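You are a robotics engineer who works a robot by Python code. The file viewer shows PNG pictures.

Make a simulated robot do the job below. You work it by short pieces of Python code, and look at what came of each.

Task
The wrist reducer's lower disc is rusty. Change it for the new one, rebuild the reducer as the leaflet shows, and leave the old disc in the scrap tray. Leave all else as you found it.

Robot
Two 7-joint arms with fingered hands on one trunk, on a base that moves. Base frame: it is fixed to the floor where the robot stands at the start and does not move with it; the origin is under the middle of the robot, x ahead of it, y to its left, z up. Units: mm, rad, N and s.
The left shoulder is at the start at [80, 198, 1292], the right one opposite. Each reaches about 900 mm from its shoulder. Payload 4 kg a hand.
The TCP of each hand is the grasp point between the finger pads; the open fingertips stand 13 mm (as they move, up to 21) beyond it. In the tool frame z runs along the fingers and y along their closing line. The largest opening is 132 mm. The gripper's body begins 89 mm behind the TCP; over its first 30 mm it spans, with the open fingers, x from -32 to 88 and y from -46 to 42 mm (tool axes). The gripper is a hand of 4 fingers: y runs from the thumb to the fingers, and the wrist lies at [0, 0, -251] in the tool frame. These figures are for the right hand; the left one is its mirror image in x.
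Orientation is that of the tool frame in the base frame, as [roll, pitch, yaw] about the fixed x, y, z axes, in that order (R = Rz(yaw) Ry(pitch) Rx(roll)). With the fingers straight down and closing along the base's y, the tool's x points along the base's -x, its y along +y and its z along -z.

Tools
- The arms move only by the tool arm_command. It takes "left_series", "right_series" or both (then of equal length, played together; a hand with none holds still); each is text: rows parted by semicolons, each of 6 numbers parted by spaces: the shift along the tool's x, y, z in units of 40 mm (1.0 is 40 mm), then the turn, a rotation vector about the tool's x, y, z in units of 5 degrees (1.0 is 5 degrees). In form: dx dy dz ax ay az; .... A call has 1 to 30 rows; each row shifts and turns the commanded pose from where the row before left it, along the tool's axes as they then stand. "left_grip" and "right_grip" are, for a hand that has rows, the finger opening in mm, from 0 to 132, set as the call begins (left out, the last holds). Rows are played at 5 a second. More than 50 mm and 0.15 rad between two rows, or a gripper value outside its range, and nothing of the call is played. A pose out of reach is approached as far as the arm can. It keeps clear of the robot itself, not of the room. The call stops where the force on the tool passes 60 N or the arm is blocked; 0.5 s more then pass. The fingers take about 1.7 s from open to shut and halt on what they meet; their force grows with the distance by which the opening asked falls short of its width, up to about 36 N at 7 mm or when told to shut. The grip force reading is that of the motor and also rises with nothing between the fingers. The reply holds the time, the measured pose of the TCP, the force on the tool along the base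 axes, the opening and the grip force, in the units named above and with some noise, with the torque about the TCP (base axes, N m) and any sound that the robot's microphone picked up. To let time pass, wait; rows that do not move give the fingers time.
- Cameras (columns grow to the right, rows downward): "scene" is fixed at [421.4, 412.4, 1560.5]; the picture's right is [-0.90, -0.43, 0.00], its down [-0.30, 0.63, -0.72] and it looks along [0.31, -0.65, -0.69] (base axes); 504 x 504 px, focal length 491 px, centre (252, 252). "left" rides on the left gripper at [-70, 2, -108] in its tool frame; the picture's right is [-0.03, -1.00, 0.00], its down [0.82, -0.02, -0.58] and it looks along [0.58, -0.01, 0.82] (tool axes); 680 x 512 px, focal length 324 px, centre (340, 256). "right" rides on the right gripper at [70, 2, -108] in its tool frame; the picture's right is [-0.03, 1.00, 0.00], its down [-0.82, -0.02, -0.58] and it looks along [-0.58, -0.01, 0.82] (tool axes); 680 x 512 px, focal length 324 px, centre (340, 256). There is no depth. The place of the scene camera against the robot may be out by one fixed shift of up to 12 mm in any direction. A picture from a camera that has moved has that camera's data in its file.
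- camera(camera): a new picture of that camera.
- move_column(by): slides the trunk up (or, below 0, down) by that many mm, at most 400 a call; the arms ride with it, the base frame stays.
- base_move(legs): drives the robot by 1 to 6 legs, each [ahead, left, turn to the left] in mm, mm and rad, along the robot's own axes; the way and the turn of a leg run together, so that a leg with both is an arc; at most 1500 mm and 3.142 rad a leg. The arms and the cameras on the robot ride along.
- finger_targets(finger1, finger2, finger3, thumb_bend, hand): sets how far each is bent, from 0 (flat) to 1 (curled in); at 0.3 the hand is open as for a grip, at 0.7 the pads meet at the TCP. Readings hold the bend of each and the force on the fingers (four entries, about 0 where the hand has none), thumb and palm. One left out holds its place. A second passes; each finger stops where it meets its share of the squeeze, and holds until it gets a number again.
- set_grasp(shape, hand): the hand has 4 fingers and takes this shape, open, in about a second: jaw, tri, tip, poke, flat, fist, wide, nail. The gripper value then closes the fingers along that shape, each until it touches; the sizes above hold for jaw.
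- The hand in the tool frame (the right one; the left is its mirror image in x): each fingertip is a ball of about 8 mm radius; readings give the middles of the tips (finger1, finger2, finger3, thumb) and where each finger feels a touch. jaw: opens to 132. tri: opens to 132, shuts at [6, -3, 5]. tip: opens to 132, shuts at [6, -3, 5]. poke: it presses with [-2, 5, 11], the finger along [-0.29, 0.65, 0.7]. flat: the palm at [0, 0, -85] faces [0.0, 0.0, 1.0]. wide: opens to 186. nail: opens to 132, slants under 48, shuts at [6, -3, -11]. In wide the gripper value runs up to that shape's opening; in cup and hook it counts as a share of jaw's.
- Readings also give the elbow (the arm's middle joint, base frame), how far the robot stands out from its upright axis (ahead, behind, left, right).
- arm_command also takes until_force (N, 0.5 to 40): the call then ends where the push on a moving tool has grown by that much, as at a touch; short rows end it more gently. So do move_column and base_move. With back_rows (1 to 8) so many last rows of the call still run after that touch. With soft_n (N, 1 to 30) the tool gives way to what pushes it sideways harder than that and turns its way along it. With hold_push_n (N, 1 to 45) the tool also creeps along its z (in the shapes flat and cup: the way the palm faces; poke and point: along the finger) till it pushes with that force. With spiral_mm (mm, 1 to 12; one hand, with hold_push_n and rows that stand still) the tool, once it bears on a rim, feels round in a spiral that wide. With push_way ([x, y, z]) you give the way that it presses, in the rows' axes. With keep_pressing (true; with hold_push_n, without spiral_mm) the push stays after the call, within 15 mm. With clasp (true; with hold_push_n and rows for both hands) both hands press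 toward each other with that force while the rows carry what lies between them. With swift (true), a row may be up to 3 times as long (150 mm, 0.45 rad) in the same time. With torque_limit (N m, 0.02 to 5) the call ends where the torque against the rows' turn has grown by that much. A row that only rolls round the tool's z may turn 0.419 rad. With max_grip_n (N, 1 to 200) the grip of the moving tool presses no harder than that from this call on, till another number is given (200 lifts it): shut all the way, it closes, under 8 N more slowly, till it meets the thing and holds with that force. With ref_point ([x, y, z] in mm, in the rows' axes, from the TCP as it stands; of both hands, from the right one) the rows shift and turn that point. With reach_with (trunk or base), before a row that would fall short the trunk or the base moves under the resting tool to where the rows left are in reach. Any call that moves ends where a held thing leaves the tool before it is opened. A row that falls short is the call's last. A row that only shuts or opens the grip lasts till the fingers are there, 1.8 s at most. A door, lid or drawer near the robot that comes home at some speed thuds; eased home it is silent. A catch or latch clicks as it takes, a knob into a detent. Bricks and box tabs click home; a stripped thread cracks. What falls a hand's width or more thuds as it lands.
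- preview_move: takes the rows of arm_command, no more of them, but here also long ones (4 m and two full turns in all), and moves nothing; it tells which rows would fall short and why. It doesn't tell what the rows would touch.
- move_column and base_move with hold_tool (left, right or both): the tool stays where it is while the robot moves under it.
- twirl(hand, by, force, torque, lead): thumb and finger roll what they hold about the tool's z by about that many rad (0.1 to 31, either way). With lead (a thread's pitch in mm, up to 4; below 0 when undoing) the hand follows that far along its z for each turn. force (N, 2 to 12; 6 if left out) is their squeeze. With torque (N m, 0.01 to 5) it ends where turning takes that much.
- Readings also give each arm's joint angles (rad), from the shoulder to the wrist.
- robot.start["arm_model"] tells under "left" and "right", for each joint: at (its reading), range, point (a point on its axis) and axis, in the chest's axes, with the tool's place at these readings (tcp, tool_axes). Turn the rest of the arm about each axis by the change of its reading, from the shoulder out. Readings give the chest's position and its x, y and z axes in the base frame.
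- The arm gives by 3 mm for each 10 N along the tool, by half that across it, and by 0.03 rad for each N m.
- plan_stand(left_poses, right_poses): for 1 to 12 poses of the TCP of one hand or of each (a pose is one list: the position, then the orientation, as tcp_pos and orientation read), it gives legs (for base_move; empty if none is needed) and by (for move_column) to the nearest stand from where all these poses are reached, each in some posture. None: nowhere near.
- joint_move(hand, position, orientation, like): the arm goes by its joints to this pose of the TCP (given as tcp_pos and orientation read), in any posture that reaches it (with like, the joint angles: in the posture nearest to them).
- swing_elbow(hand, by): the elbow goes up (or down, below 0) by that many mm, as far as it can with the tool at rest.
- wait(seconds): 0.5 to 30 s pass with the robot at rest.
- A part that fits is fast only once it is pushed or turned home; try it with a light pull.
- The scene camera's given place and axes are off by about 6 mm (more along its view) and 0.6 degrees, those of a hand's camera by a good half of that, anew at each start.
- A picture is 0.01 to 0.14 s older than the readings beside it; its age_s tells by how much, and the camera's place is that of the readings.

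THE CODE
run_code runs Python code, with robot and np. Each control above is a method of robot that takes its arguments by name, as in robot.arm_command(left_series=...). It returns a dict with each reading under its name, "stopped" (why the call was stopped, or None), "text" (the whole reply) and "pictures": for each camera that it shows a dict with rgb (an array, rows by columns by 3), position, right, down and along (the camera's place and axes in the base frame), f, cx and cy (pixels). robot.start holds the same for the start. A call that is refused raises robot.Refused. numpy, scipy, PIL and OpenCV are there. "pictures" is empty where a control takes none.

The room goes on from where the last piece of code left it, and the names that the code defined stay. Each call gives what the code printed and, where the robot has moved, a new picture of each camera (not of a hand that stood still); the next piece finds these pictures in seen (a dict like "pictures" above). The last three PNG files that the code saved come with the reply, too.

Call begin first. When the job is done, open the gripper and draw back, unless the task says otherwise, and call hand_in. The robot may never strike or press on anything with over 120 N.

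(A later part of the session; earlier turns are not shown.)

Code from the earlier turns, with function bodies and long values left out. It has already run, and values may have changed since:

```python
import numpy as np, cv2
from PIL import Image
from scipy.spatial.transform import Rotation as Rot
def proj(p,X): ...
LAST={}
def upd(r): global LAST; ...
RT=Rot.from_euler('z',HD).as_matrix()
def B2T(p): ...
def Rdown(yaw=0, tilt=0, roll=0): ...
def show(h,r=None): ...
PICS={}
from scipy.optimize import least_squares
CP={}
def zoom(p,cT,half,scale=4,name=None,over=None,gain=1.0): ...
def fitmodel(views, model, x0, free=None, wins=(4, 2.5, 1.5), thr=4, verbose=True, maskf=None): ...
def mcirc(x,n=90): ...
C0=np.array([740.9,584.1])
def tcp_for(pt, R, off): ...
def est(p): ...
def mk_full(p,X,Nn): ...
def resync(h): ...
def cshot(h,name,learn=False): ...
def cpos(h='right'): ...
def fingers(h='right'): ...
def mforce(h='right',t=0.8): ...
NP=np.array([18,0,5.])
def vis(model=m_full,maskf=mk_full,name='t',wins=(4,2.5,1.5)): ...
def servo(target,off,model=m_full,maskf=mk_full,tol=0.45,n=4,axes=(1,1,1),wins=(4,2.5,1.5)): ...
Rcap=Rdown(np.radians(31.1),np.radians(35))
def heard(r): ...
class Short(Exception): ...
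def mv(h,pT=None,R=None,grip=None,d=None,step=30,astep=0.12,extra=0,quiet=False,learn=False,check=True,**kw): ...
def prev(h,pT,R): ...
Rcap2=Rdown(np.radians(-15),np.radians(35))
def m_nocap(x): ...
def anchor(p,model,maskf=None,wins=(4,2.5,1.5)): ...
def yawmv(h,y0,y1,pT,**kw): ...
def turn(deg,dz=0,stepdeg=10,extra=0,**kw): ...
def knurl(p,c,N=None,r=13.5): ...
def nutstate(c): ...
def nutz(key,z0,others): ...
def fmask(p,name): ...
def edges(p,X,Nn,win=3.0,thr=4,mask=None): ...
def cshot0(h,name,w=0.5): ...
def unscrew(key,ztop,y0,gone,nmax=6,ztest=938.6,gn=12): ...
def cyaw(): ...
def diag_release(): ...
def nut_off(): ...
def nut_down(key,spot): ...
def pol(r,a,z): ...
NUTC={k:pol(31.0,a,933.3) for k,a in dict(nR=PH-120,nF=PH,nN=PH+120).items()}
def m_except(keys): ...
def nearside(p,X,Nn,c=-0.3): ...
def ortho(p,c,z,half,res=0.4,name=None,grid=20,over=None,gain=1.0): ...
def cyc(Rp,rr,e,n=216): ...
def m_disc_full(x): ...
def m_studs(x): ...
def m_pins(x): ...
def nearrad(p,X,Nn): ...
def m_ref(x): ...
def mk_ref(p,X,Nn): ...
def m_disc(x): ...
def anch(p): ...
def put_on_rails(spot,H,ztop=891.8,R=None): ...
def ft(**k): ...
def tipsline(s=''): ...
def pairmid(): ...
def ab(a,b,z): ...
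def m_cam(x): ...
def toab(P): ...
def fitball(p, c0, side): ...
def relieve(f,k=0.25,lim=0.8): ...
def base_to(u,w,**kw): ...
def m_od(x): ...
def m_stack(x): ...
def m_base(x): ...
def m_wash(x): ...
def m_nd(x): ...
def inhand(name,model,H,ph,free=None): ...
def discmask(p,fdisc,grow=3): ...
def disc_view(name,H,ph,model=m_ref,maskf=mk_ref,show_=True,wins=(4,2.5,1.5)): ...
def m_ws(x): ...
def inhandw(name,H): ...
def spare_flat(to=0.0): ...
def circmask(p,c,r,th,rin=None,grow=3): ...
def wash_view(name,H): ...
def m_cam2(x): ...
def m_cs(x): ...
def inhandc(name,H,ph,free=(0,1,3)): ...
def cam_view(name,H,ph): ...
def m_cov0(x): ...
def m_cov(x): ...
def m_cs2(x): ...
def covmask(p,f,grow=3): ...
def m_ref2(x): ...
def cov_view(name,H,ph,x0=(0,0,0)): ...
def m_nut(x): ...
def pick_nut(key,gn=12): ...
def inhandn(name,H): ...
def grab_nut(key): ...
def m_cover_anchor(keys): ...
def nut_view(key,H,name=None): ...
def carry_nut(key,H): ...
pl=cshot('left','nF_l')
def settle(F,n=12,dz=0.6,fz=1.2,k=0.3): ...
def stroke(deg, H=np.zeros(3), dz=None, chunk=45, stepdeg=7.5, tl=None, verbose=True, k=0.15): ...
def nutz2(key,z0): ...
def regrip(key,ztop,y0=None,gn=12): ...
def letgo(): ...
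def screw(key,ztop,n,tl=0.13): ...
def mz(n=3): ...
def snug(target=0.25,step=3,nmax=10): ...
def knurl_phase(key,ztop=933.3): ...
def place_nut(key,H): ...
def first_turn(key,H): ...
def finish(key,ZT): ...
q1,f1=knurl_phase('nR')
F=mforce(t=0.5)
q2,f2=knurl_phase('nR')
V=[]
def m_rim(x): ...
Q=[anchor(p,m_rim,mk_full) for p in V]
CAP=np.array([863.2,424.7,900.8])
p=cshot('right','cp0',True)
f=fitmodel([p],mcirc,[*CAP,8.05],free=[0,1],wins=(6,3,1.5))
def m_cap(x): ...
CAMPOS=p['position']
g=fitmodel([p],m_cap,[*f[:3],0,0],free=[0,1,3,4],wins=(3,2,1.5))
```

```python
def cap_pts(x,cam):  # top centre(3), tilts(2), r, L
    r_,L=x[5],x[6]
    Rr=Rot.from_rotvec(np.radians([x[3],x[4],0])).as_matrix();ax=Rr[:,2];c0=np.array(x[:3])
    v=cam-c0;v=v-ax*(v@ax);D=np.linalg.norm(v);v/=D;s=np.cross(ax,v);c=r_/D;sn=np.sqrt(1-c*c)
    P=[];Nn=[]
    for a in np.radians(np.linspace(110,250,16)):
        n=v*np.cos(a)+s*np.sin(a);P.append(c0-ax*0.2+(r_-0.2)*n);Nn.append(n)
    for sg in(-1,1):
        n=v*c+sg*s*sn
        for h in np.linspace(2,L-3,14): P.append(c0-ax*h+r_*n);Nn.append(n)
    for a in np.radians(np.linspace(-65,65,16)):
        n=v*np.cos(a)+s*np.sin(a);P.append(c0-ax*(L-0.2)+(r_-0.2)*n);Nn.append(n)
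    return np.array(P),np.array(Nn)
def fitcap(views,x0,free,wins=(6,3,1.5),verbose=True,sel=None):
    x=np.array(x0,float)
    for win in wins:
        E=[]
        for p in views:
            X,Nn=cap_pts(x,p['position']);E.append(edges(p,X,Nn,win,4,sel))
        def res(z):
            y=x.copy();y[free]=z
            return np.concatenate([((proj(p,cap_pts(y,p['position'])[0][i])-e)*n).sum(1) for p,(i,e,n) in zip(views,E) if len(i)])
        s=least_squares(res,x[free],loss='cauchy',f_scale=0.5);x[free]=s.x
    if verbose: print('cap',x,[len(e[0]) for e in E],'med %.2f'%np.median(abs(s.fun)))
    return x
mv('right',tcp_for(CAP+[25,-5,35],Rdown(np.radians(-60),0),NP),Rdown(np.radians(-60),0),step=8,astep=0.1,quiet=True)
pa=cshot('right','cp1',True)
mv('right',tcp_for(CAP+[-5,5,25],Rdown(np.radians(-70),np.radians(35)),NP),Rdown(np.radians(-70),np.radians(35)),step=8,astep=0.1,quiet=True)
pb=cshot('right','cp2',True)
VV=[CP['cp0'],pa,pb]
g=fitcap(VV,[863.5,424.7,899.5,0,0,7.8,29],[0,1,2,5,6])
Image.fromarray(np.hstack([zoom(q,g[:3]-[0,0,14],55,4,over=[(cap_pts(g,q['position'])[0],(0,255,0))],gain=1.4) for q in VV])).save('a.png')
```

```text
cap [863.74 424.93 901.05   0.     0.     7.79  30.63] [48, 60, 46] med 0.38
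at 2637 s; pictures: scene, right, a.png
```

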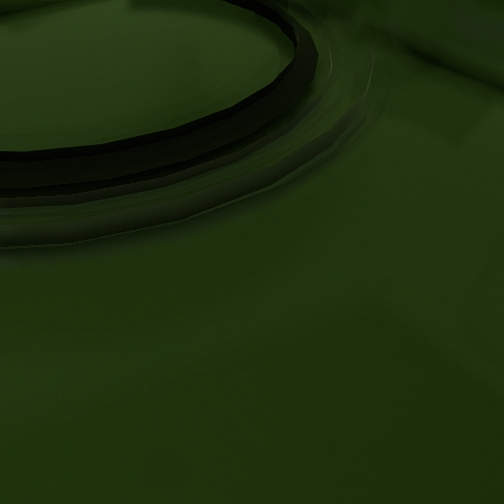

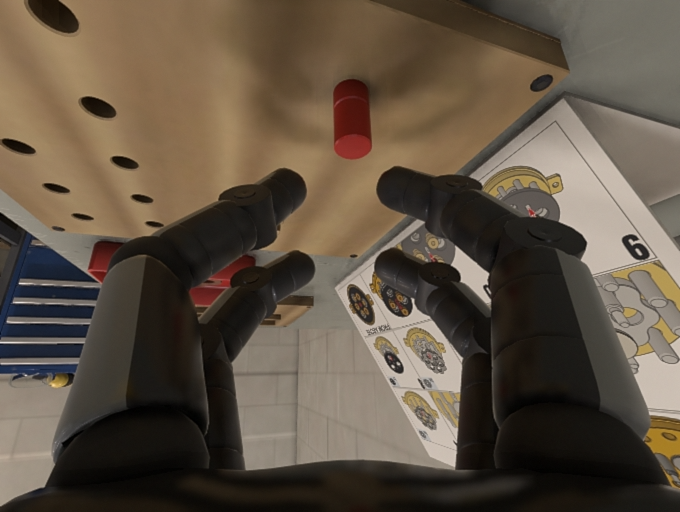

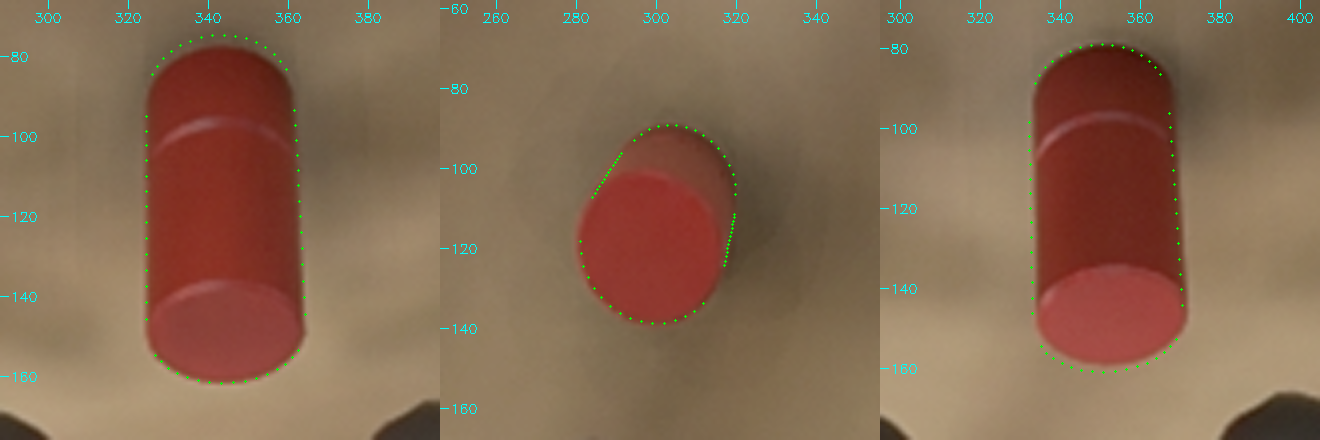

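```python
CAP=np.array([863.6,424.8,900.6])
mv('right',tcp_for(CAP+[0,0,22],Rcap2,NP),Rcap2,step=8,astep=0.1,quiet=True)
mv('right',tcp_for(CAP+[0,0,8],Rcap2,NP),Rcap2,step=4,quiet=True)
r=mv('right',d=[0,0,-11.8],step=2,until_force=3,quiet=True)
def capH(name,H,tilt=False):
    p=cshot('right',name,True);e,R=est(PICS[name])
    g=fitcap([p],[*(e+R@H),0,0,7.8,29.5],[0,1,2,3,4] if tilt else [0,1,2],wins=(5,3,1.5))
    Hn=R.T@(g[:3]-e);print('top in tool',Hn,'top rel. pinch (T)',g[:3]-(e+R@NP))
    zoom(p,g[:3]-[0,0,14],70,6,'a',over=[(cap_pts(g,p['position'])[0],(0,255,0))],gain=1.4)
    return p,g,Hn,e,R
HK=NP+(RT.T@Rcap2).T@np.array([0,0,3.8])
p,g,HK,e,R=capH('cp3',HK); print(e+R@NP)
```

```text
cap [863.75 425.34 900.84   0.     0.     7.8   29.5 ] [60] med 0.18
top in tool [15.5   0.45  1.18] top rel. pinch (T) [-0.01  0.46  4.56]
[863.76 424.88 896.27]
at 2642 s; pictures: scene, right, a.png
```

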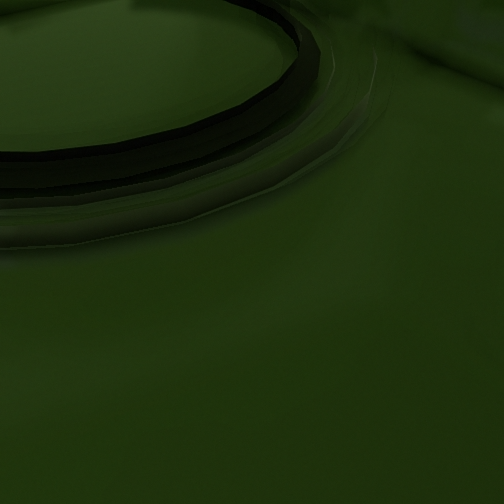

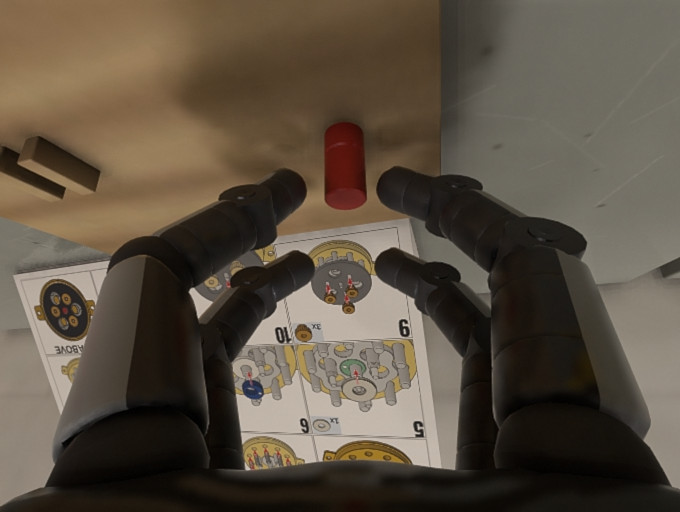

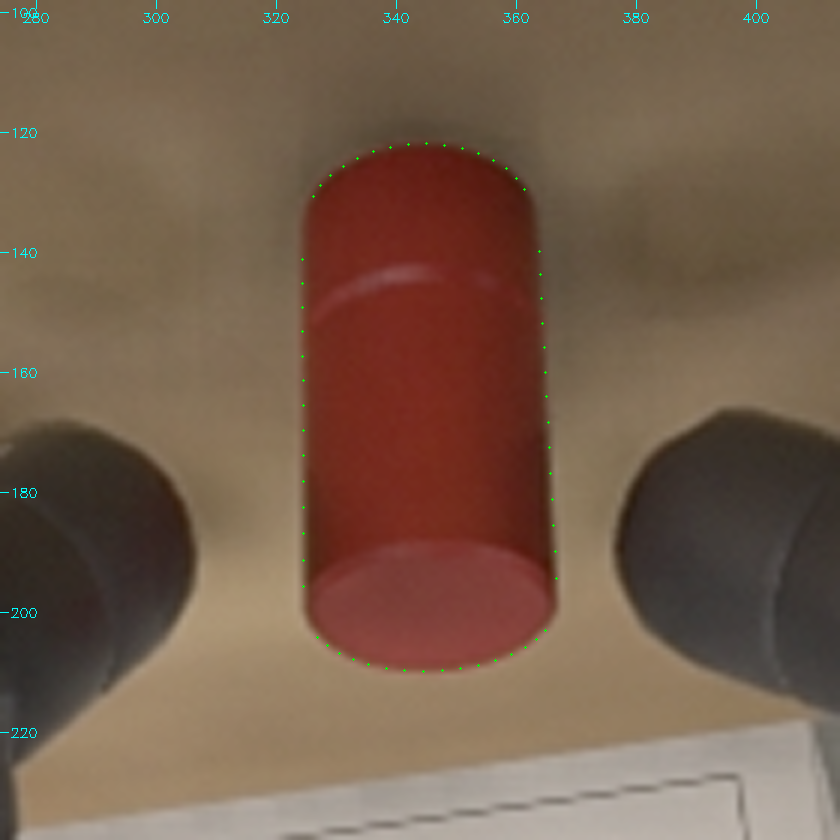

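```python
Rt=RT.T@Rcap2
mv('right',d=Rt[:,1]*1.3+[0,0,0.7],quiet=True)
p,g,HK,e,R=capH('cp3',HK)
mv('right',d=[0,0,0],grip=4,max_grip_n=9,extra=6,quiet=True); fingers(); print(LAST['right_touch'],mforce(t=0.5))
p,g,HK,e,R=capH('cp4',HK)
mv('right',d=[0,0,6],step=2,quiet=True); fingers()
p,g,HK,e,R=capH('cp5',HK)
g=fitcap([p],g,[0,1,2,3,4],wins=(2,1.5))
```

```text
cap [864.17 425.19 900.79   0.     0.     7.8   29.5 ] [60] med 0.12
top in tool [15.75 -0.59  1.64] top rel. pinch (T) [-0.22 -0.56  4.04]
  w 8.7 gf 9.3 ff [8.5, 0.0, 0.0, 0.1, 8.5, 0.0] tips [[18.5, 13.9, 5.5], [-18.0, 5.4, 1.3], [-17.1, -7.2, 2.8], [18.0, -12.3, 5.0]]
[[18.6, 8.6, 4.7], None, None, [17.9, -6.9, 6.4]] [-0.09  0.17 -0.38]
cap [864.71 426.25 901.15   0.     0.     7.8   29.5 ] [39] med 0.11
top in tool [15.31  0.57  1.45] top rel. pinch (T) [0.32 0.5  4.46]
  w 8.7 gf 8.8 ff [8.5, 0.0, 0.0, 0.1, 8.5, 0.0] tips [[18.5, 13.9, 5.5], [-18.0, 5.4, 1.3], [-17.1, -7.2, 2.8], [18.0, -12.3, 5.0]]
cap [863.58 426.41 906.31   0.     0.     7.8   29.5 ] [41] med 0.15
top in tool [15.36  0.57  1.35] top rel. pinch (T) [0.22 0.52 4.51]
cap [864.44 426.29 906.03   0.12   1.51   7.8   29.5 ] [42] med 0.14
at 2648 s; pictures: scene, right, a.png
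```

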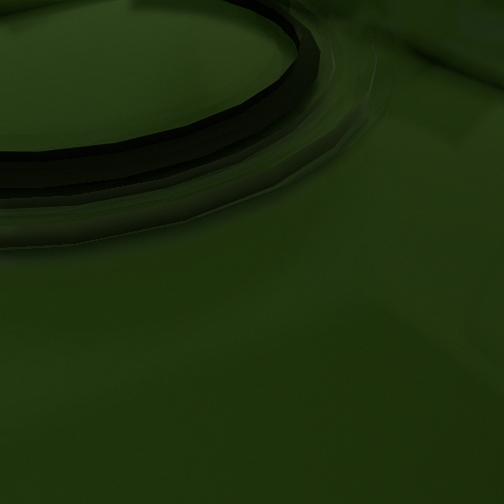

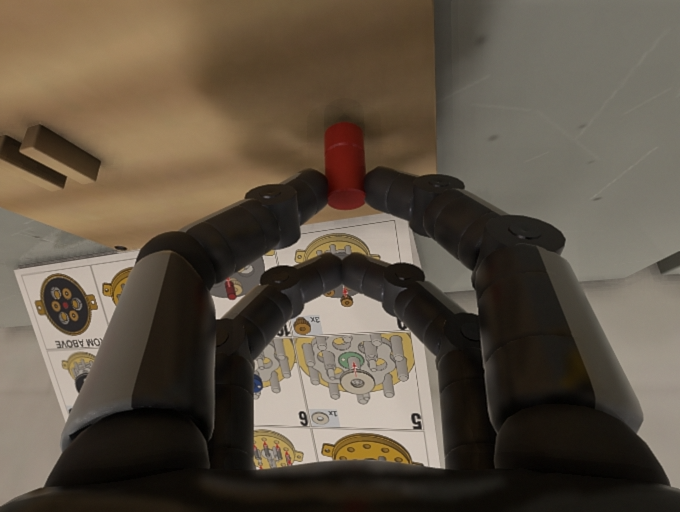

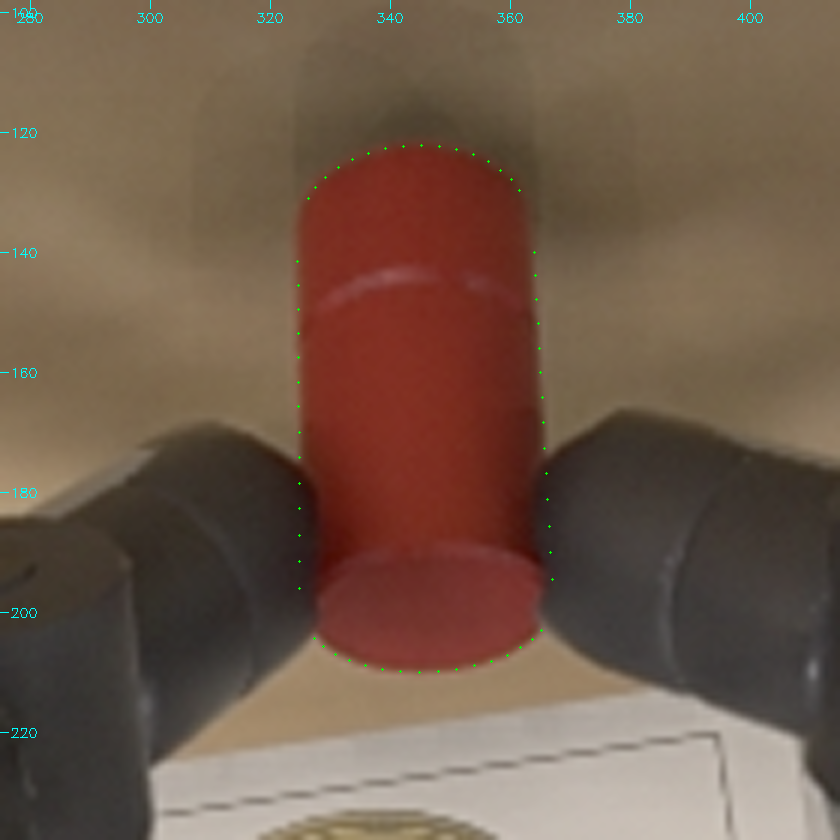

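```python
mv('right',d=[0,0,75],step=8,quiet=True)
mv('right',tcp_for([790,510,982],Rdown(np.radians(-5),np.radians(35)),HK),Rdown(np.radians(-5),np.radians(35)),step=12,astep=0.08,quiet=True)
mv('right',tcp_for([*C0,978],Rcap,HK),Rcap,step=10,astep=0.08,quiet=True)
mv('right',tcp_for([*C0,960],Rcap,HK),Rcap,step=4); fingers()
def cap_view(name,H,sel=None):
    p=cshot('right',name,True);e,R=est(PICS[name])
    g=fitcap([p],[*(e+R@H),0,0,7.8,29.5],[0,1,2],wins=(4,2.5,1.5),sel=sel)
    Hn=R.T@(g[:3]-e)
    q=dict(p);q['fm']=(p['fm']>0).astype(np.uint8)|circmask(p,g[:3],8,15)|circmask(p,g[:3]-[0,0,15],8,15)
    m=m_cover_anchor([]);x=fitmodel([q],m,[0,0,0],maskf=mk_full)
    print('H',Hn,'cap true',g[:3]-x,'rel',g[:2]-x[:2]-C0,'by H0',(e+R@HK0)-x-[*C0,0])
    zoom(p,g[:3]-[0,0,20],110,4,'a',over=[(cap_pts(g,p['position'])[0],(0,255,0)),(m(x)[0],(0,255,255))],gain=1.5)
    return p,g,x,Hn,e,R
HK0=HK.copy()
p,g,x,HK,e,R=cap_view('ki1',HK)
pl=cshot('left','ki1l'); zoom(pl,[*C0,935],45,9,'b',gain=1.5)
```

```text
Traceback (most recent call last):
  File "code179", line 4, in <module>
    mv('right',tcp_for([*C0,960],Rcap,HK),Rcap,step=4); fingers()
    ~~^^^^^^^^^^^^^^^^^^^^^^^^^^^^^^^^^^^^^^^^^^^^^^^^
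  File "code34", line 9, in mv
    if not t.startswith('every'): raise Short(t[:400])
                                  ^^^^^^^^^^^^^^^^^^^^
Short: right hand would fall short: row 5 (row 5: joint 5 at its end (1 is at the shoulder); short by 4.0 mm and 0.0 rad; another posture of the arm reaches the last pose; with reach_with the robot looks for a place from which the rows are in reach)
right fingertips at the last pose, as now bent (base frame): [[917.0, 226.0, 956.0], [946.0, 220.0, 979.0], [948.0, 208.0, 978.0], [919.0, 200.0, 955.0]]
at 2656 s; pictures: scene, right
```

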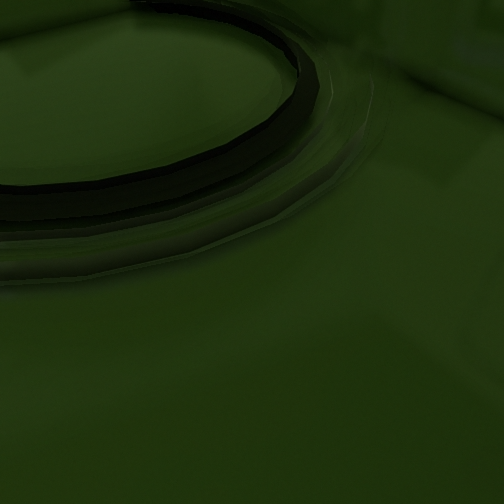

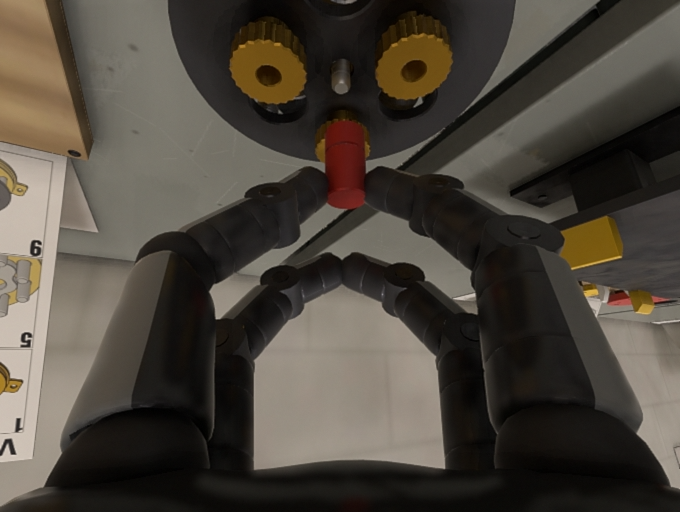

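```python
print(LAST['right_joint angles'],LAST['right_elbow'],LAST['chest position'],LAST['trunk travel left (down, up)'])
print([ (j['at'],j['range']) for j in robot.start['arm_model']['right']['joints']] if 'joints' in robot.start['arm_model']['right'] else robot.start['arm_model']['right'])
print(prev('right',tcp_for([*C0,940],Rcap,HK),Rcap)[:300])
r=upd(robot.move_column(by=-50,hold_tool='right')); upd(robot.wait(seconds=1)); resync('right'); resync('left')
print(r['stopped'],LAST['right_joint angles'],LAST['chest position']); show('right'); fingers()
print(prev('right',tcp_for([*C0,938],Rcap,HK),Rcap)[:300])
```

```text
[-0.045, -0.283, 0.401, 1.906, 2.864, 1.778, 0.579] [517.8, 307.1, 1094.6] [521.1, 525.0, 1417.2] [-832.0, 8.0]
{'at': [0.53512, -0.65642, 1.63031, 1.08751, 1.84761, 2.8599, -0.25831], 'range': [[-1.8675, 1.8675], [-1.15192, 2.16421], [-0.45379, 1.65806], [0.03491, 2.56563], [-2.86234, 2.86234], [-2.86234, 2.86234], [-3.00197, 3.00197]], 'point': [[78.2, -196.6, 100.4], [78.3, -196.6, 0.4], [-9.7, -144.5, -132.8], [127.3, -225.6, -197.2], [216.0, -278.2, -182.8], [373.3, -371.5, -84.8], [373.5, -371.5, -154.8]], 'axis': [[0.0013, -0.0007, -1.0], [-0.5099, -0.8602, 0.0], [-0.5099, -0.8602, 0.0], [-0.5099, -0.8602, 0.0], [0.7582, -0.4494, 0.4725], [0.8384, -0.2218, -0.4978], [0.0026, -0.0008, -1.0]], 'slides': [False, False, False, False, False, False, False], 'tcp': [374.0, -371.7, -336.1], 'tool_axes': [[-1.0, 0.0003, -0.0026], [0.0003, 1.0, -0.0008], [0.0026, -0.0008, -1.0]]}
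right hand would fall short: row 7 (row 7: joint 5 at its end (1 is at the shoulder); short by 4.0 mm and 0.0 rad; another posture of the arm reaches the last pose; with reach_with the robot looks for a place from which the rows are in reach)
right fingertips at the last pose, as now bent (base fram
None [-0.045, -0.236, 0.433, 1.99, 2.754, 2.0, 0.517] [522.3, 524.8, 1367.8]
right T=[750.79 589.33 986.9 ] yaw=30.7 zax=[0.49, 0.296, -0.82] F=[-0.7 -0.1  0. ] M=[ 0.01  0.   -0.03] w=9.8 gf=9.6 stop=None
  w 9.8 gf 9.6 ff [8.8, 0.0, 0.0, 0.0, 8.8, 0.0] tips [[18.0, 14.4, 5.4], [-18.0, 5.4, 1.3], [-17.1, -7.2, 2.8], [17.6, -13.4, 4.7]]
every row is in reach
right fingertips at the last pose, as now bent (base frame): [[918.0, 227.0, 934.0], [947.0, 221.0, 957.0], [948.0, 209.0, 957.0], [921.0, 200.0, 934.0]]
at 2659 s; pictures: scene, left
```

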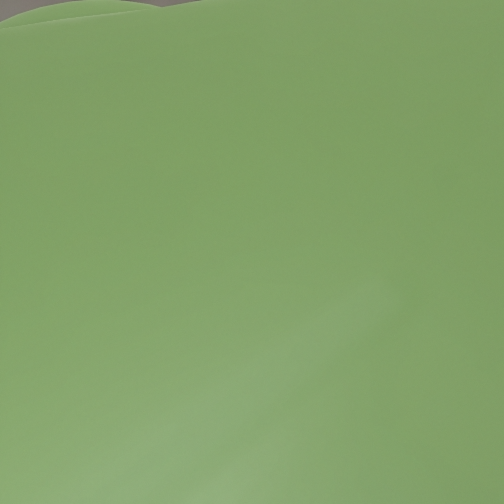

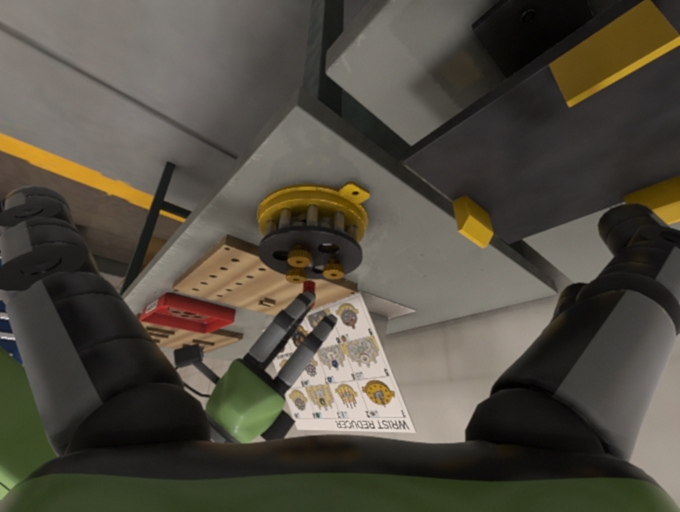

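```python
mv('right',tcp_for([*C0,959],Rcap,HK),Rcap,step=4); fingers()
def cap_view(name,H,sel=None):
    p=cshot('right',name,True);e,R=est(PICS[name])
    g=fitcap([p],[*(e+R@H),0,0,7.8,29.5],[0,1,2],wins=(4,2.5,1.5),sel=sel)
    Hn=R.T@(g[:3]-e)
    q=dict(p);q['fm']=(p['fm']>0).astype(np.uint8)|circmask(p,g[:3],8,15)|circmask(p,g[:3]-[0,0,15],8,15)
    m=m_cover_anchor([]);x=fitmodel([q],m,[0,0,0],maskf=mk_full)
    print('H',Hn,'cap true',g[:3]-x,'rel',g[:2]-x[:2]-C0,'by H0',(e+R@HK0)-x-[*C0,0])
    zoom(p,g[:3]-[0,0,20],110,4,'a',over=[(cap_pts(g,p['position'])[0],(0,255,0)),(m(x)[0],(0,255,255))],gain=1.5)
    return p,g,x,Hn,e,R
HK0=HK.copy()
p,g,x,HK,e,R=cap_view('ki1',HK)
pl=cshot('left','ki1l'); zoom(pl,[*C0,935],45,9,'b',gain=1.5)
```

```text
right T=[752.38 590.18 969.1 ] yaw=31.1 zax=[0.495, 0.291, -0.819] F=[0.6 0.5 0.6] M=[-0.   -0.01  0.04] w=8.5 gf=8.8 stop=None
  w 8.5 gf 8.8 ff [9.0, 0.1, 0.0, 0.0, 9.0, 0.0] tips [[18.0, 14.4, 5.4], [-18.0, 5.4, 1.3], [-17.1, -7.2, 2.8], [17.7, -11.5, 4.7]]
cap [740.1  584.08 959.59   0.     0.     7.8   29.5 ] [36] med 0.29
fit [ 0.3   0.09 -0.39] n [86] of 230 med|r| 0.20
H [15.9   0.02  0.43] cap true [739.8  584.   959.99] rel [-1.1 -0.1] by H0 [ -0.55   0.86 959.54]
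at 2662 s; pictures: scene, right, a.png, b.png
```

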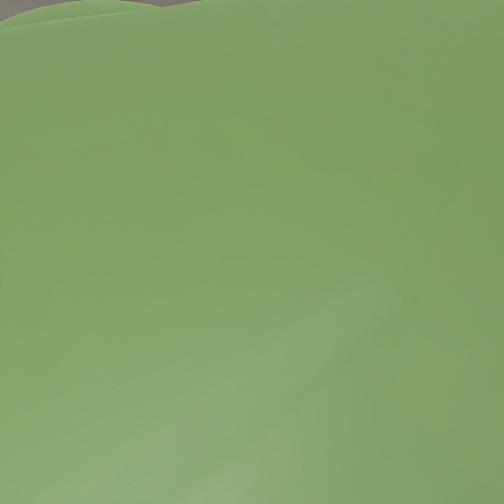

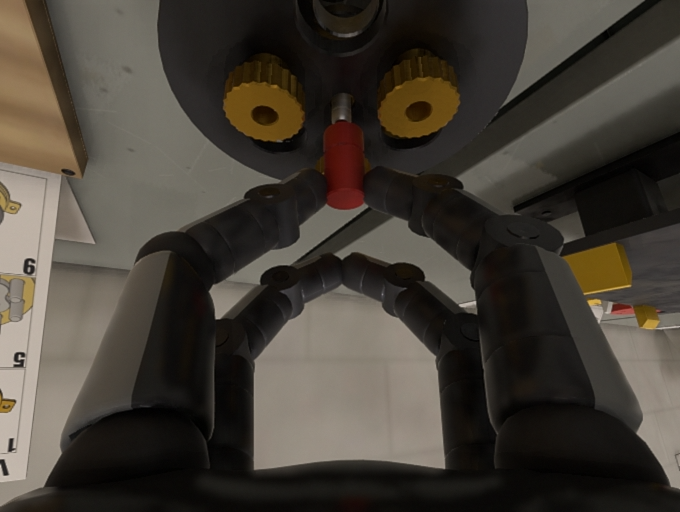

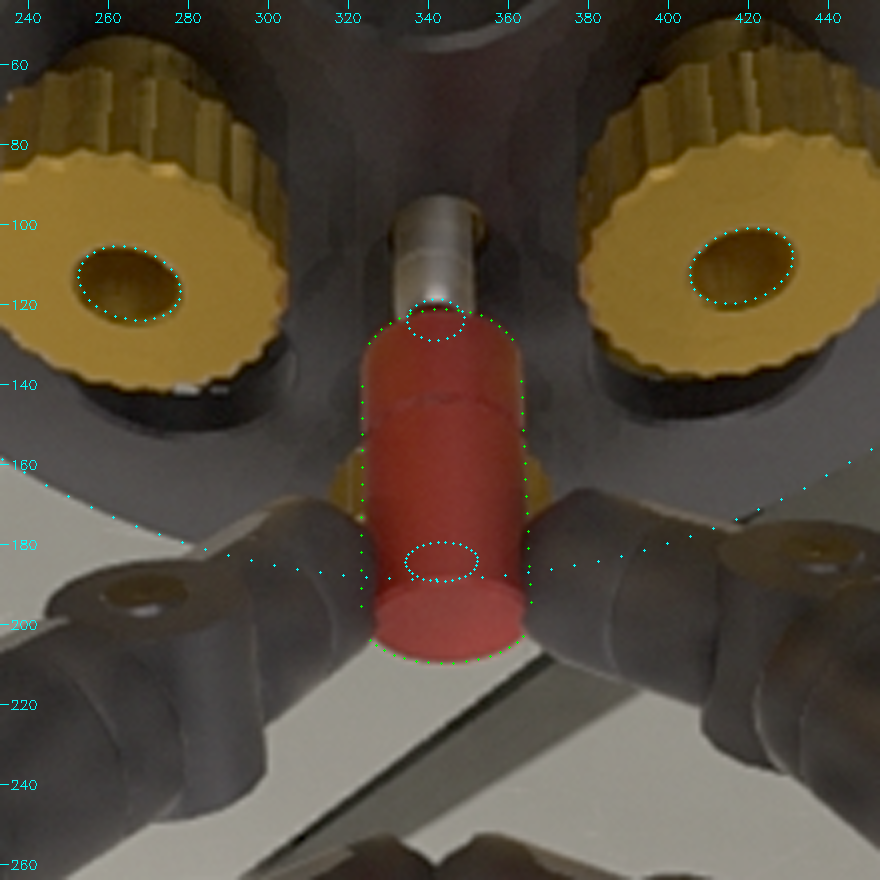

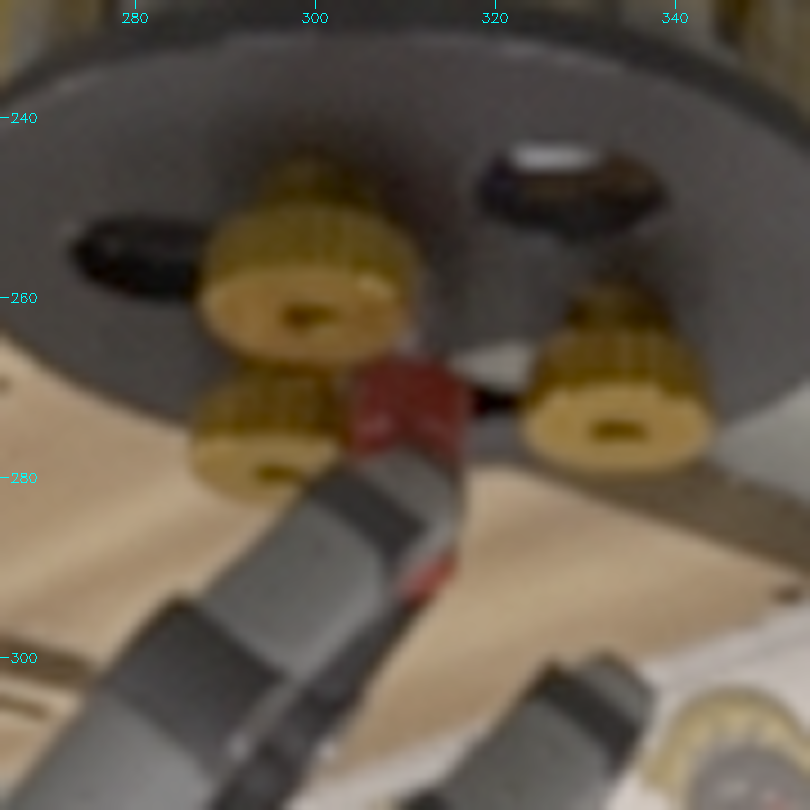

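```python
mv('right',d=[0.35,-0.5,-2],step=2,quiet=True)
r=mv('right',d=[0,0,-13],step=0.6,until_force=2.0)
print(mforce(t=0.5)); fingers()
p,g,x,HK,e,R=cap_view('ki2',HK)
pl=cshot('left','ki2l'); zoom(pl,[*C0,935],45,9,'b',gain=1.5)
```

```text
right T=[753.08 589.41 955.4 ] yaw=31.2 zax=[0.494, 0.292, -0.819] F=[-1.7 -0.2  0.3] M=[0.   0.04 0.01] w=8.5 gf=8.5 stop=None
[-1.29  0.46  0.78]
  w 8.5 gf 8.6 ff [9.8, 0.0, 0.1, 0.1, 8.8, 0.0] tips [[18.0, 14.4, 5.4], [-18.0, 5.4, 1.3], [-17.1, -7.2, 2.8], [17.7, -11.5, 4.7]]
cap [739.97 582.7  947.     0.     0.     7.8   29.5 ] [41] med 0.24
fit [1.04 0.3  0.49] n [90] of 230 med|r| 0.28
H [17.13  0.45 -1.37] cap true [738.93 582.4  946.51] rel [-1.97 -1.7 ] by H0 [  0.55  -0.05 945.3 ]
at 2668 s; pictures: scene, right, a.png, b.png
```

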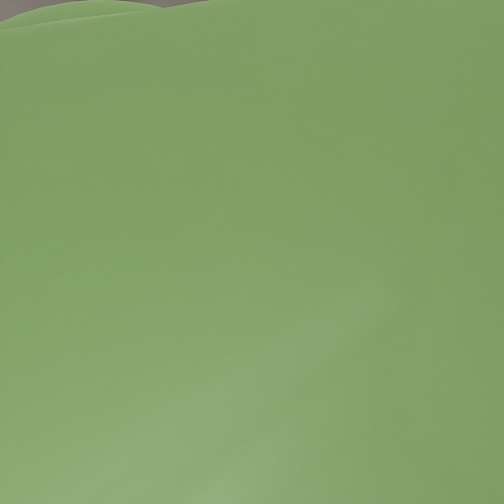

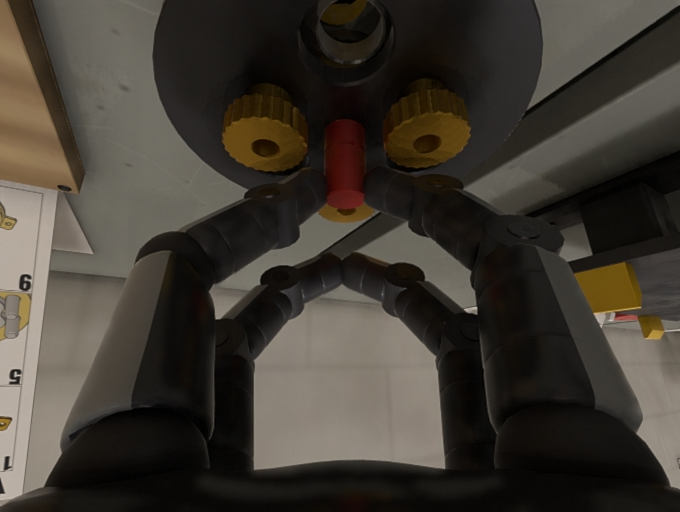

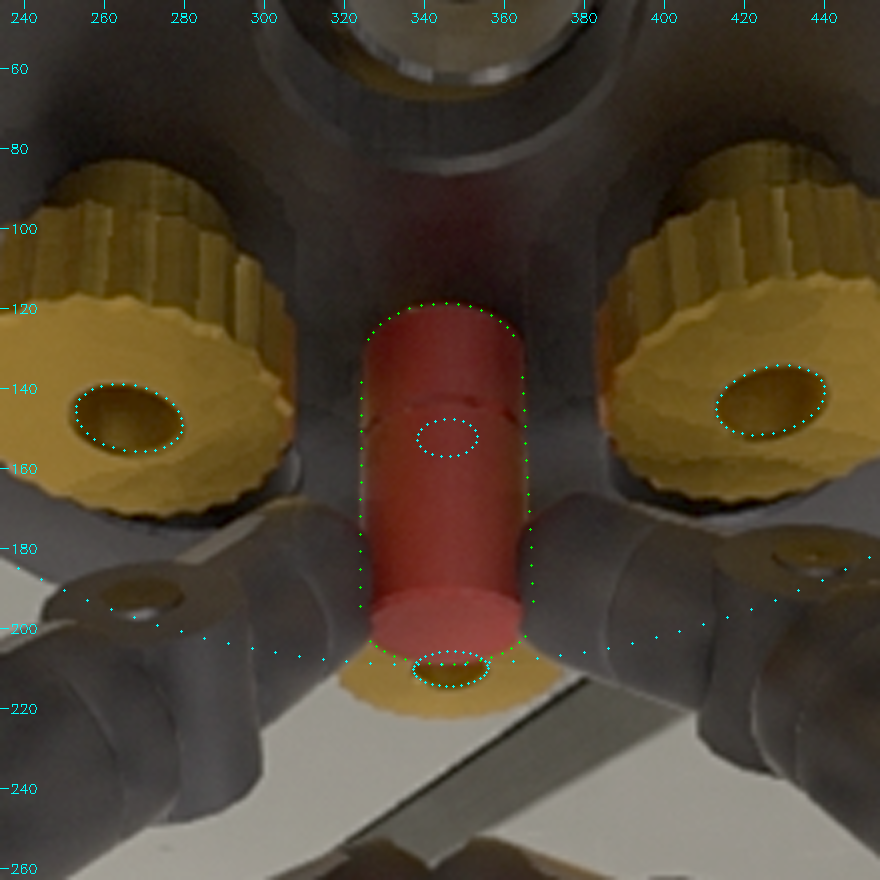

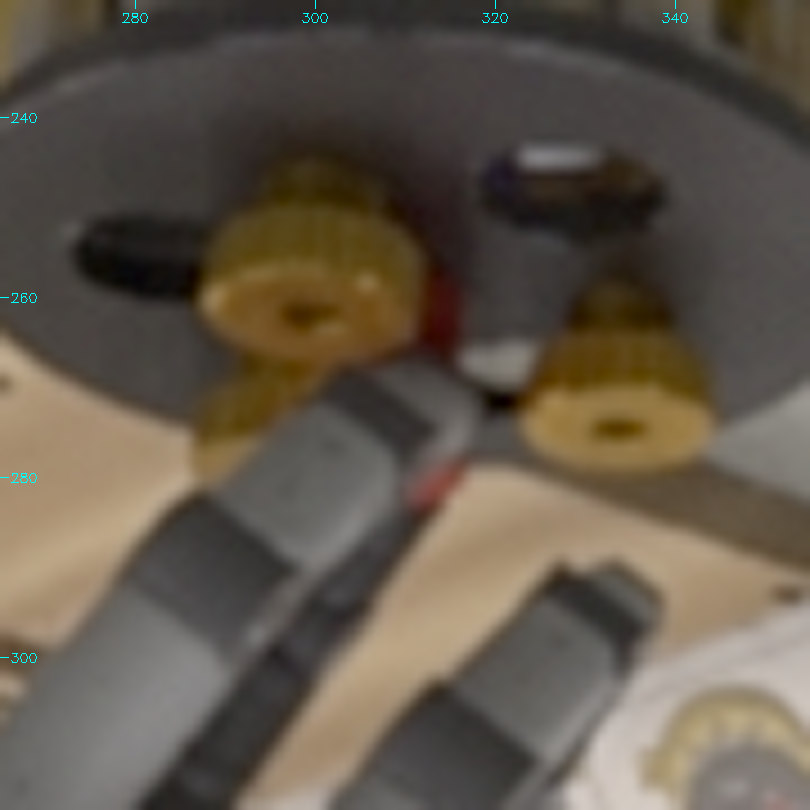

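```python
F=np.array([-1.3,0.5,0.8])
for i in range(9):
    r=mv('right',d=relieve(F,0.25)+[0,0,-0.6],quiet=True)
    r=upd(robot.wait(seconds=0.5));F=B2T(r['right_mean force']);print(i,F,cpos(),heard(r))
    if F[2]>6: break
fingers()
p,g,x,HK,e,R=cap_view('ki3',HK0)
```

```text
0 [-1.29 -0.51  1.99] [751.65 589.9  953.96] []
1 [-1.28 -0.7   2.22] [751.33 589.78 953.36] []
2 [-0.43 -0.35  3.31] [751.01 589.6  952.76] []
3 [-0.15 -0.87  5.42] [750.9  589.52 952.16] []
4 [-0.26  0.74  5.01] [750.86 589.3  951.56] []
5 [-1.1   0.4   5.72] [750.8  589.48 950.96] []
6 [-0.14  0.4   7.21] [750.53 589.58 950.36] []
  w 8.5 gf 8.4 ff [11.9, 0.0, 0.0, 0.1, 9.8, 0.0] tips [[18.0, 14.4, 5.4], [-18.0, 5.4, 1.3], [-17.1, -7.2, 2.8], [18.8, -12.0, 5.1]]
cap [739.95 582.83 945.74   0.     0.     7.8   29.5 ] [40] med 0.26
fit [ 0.31 -0.15  0.86] n [89] of 230 med|r| 0.28
H [15.37  0.51 -0.2 ] cap true [739.64 582.98 944.87] rel [-1.26 -1.12] by H0 [ -0.52  -0.61 943.61]
at 2675 s; pictures: scene, a.png
```

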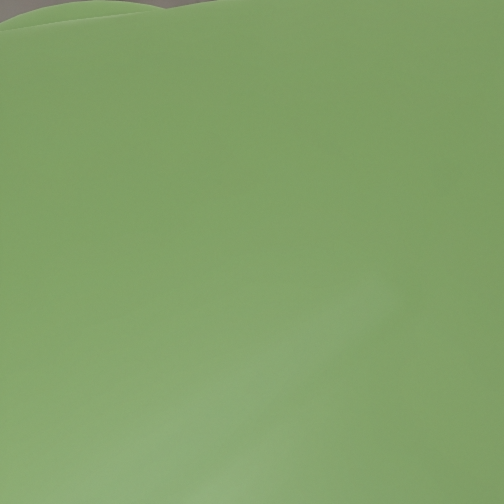

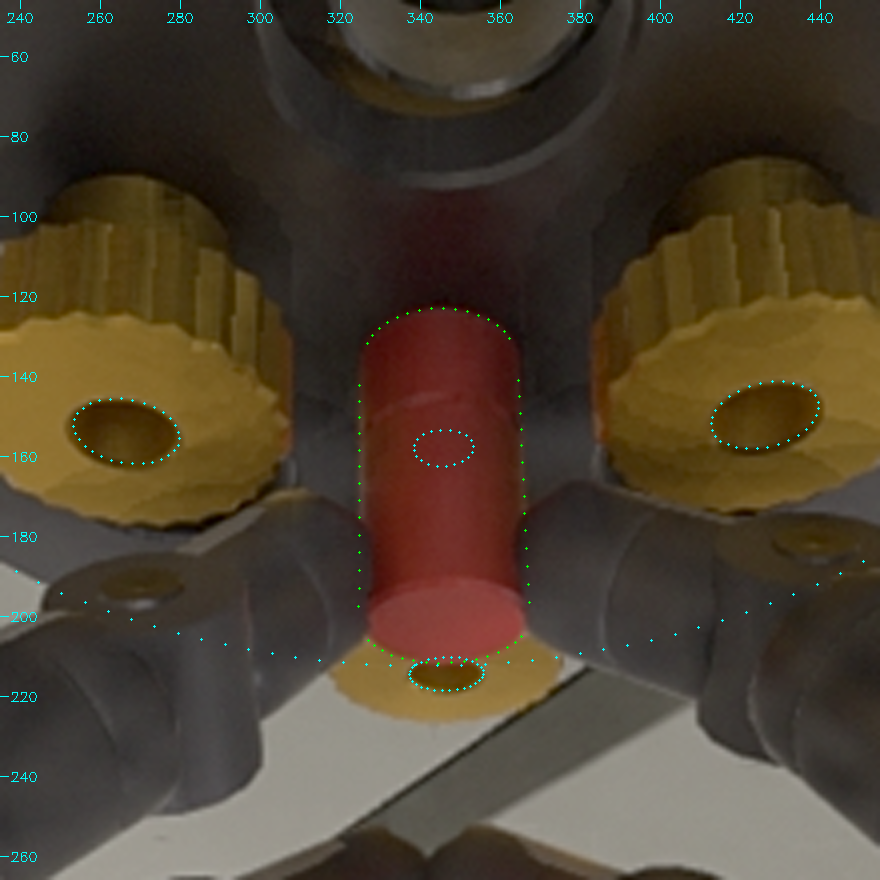

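```python
def capz(name):
    p=CP[name]
    q=dict(p)
    fm=(p['fm']>0).astype(np.uint8) if 'fm' in p else np.zeros((512,680),np.uint8)
    q['fm']=fm|circmask(p,[*C0,944],8,15)|circmask(p,[*C0,929],8,15)
    x=fitmodel([q],m_cover_anchor([]),[0,0,0],maskf=mk_full,verbose=False)
    a=dict(p);a['position']=p['position']-x
    g=fitcap([a],[*C0,943.6,0,0,7.8,29.5],[2],wins=(4,2.5,1.5))
    return a,g
A=[capz(n) for n in('capgrip','ki2','ki3')]
Image.fromarray(np.hstack([zoom(a,[*C0,928],60,4,over=[(cap_pts(A[0][1],a['position'])[0],(0,255,0))],gain=1.6) for a,g in A])).save('a.png')
```

```text
cap [740.9  584.1  943.96   0.     0.     7.8   29.5 ] [49] med 0.47
cap [740.9  584.1  944.15   0.     0.     7.8   29.5 ] [25] med 0.32
cap [740.9  584.1  943.57   0.     0.     7.8   29.5 ] [38] med 0.64
at 2675 s; pictures: a.png
```

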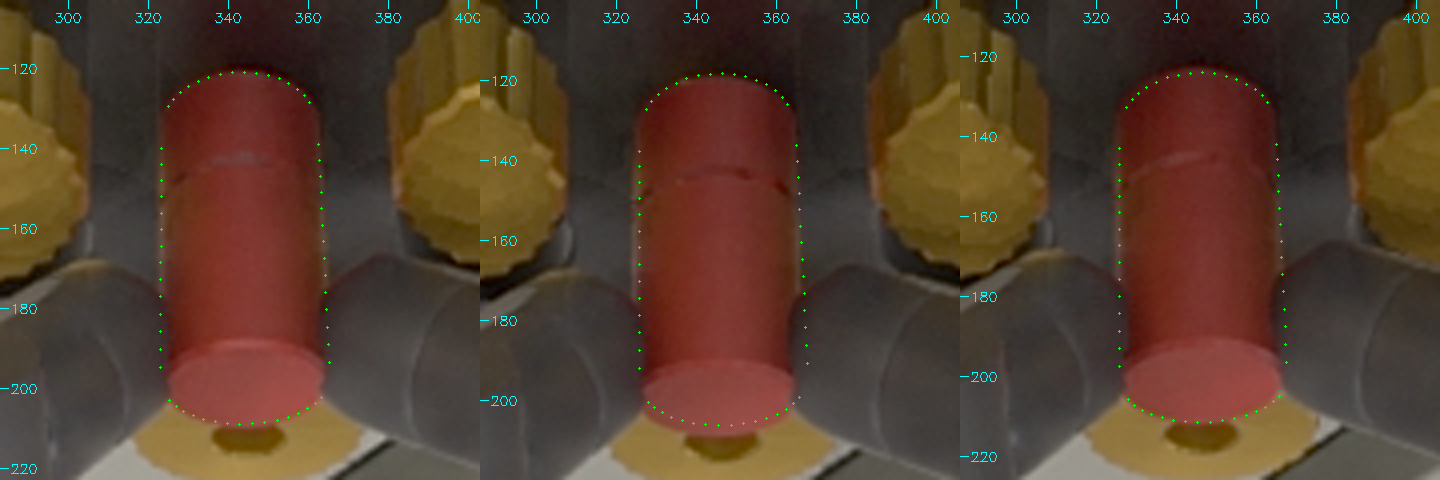

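```python
F=np.array([0,0,7.2])
for i in range(14):
    r=mv('right',d=relieve(F,0.2)+[0,0,0.9 if F[2]>2 else 0.5],quiet=True)
    r=upd(robot.wait(seconds=0.5));F=B2T(r['right_mean force']);print(i,F,cpos(),heard(r))
    if F[2]<-2.2 or cpos()[2]>957: break
fingers()
p=cshot('right','ki4',True)
A=[capz(n) for n in('capgrip','ki3','ki4')]
Image.fromarray(np.hstack([zoom(a,[*C0,928],60,4,over=[(cap_pts(A[0][1],a['position'])[0],(0,255,0))],gain=1.6) for a,g in A])).save('a.png')
```

```text
0 [ 0.13 -0.89  5.32] [750.66 589.43 952.27] []
1 [0.77 0.05 4.08] [750.69 589.25 953.17] []
2 [0.5  0.44 3.93] [750.84 589.26 954.07] []
3 [0.24 0.85 1.99] [750.94 589.35 954.97] []
4 [-0.   -0.25  2.14] [750.99 589.52 955.47] []
5 [ 0.36 -0.11  0.24] [750.99 589.47 956.37] []
6 [ 0.5  -0.32 -0.11] [751.06 589.45 956.87] []
7 [-0.06  0.28 -0.13] [751.16 589.39 957.37] []
  w 8.6 gf 8.4 ff [8.8, 0.0, 0.1, 0.1, 8.8, 0.0] tips [[17.9, 13.5, 6.7], [-18.0, 5.4, 1.3], [-17.1, -7.2, 2.8], [18.1, -12.0, 5.7]]
cap [740.9  584.1  943.96   0.     0.     7.8   29.5 ] [49] med 0.47
cap [740.9  584.1  943.57   0.     0.     7.8   29.5 ] [38] med 0.64
cap [740.9  584.1  944.77   0.     0.     7.8   29.5 ] [30] med 0.25
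at 2684 s; pictures: scene, a.png
```

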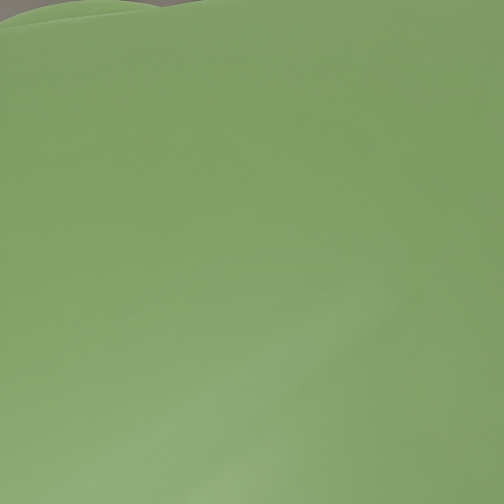

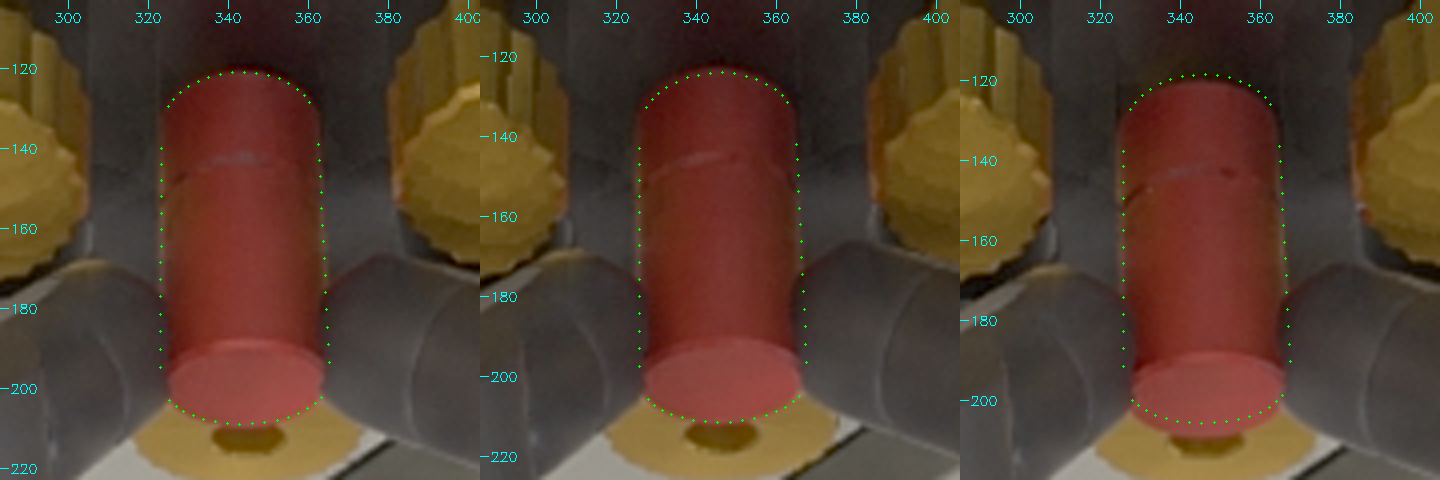

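```python
mv('right',d=[0,0,-2.0],step=1,quiet=True); print(mforce(t=0.5))
mv('right',d=[0,0,0],grip=20,extra=4,quiet=True); fingers(); print(mforce(t=0.5))
mv('right',d=[0,0,25],step=3,quiet=True)
p=cshot('right','ki5',True); a,g=capz('ki5')
zoom(a,[*C0,928],60,6,'b',over=[(cap_pts(A[0][1],a['position'])[0],(0,255,0))],gain=1.6)
mv('right',[*C0,1000],Rdown(np.radians(1.3)),step=8,astep=0.08,quiet=True)
upd(robot.set_grasp(shape='poke',hand='right')); upd(robot.wait(seconds=1)); fingers()
p=cshot('right','poke0',True)
pl=cshot('left','poke0l'); zoom(pl,[*C0,990],90,4,'a',gain=1.3)
```

```text
[-1.36  0.28  0.97]
   ['heard: snap']
  w 19.5 gf 0.1 ff [2.1, 0.0, 0.1, 0.1, 1.6, 0.0] tips [[17.8, 19.9, 5.1], [-17.7, 10.1, 3.0], [-18.2, -12.0, 3.8], [18.5, -18.4, 4.4]]
[ 2.06 -0.67  3.74]
cap [740.9  584.1  943.65   0.     0.     7.8   29.5 ] [52] med 0.33
  w 0.0 gf 0.0 ff [0.1, 0.1, 0.0, 0.0, 0.0, 0.0] tips [[17.7, 11.1, -33.2], [-17.8, 11.0, -32.7], [-17.3, -10.7, -32.8], [0.1, 1.0, 4.9]]
at 2697 s; pictures: scene, right, b.png, a.png
```

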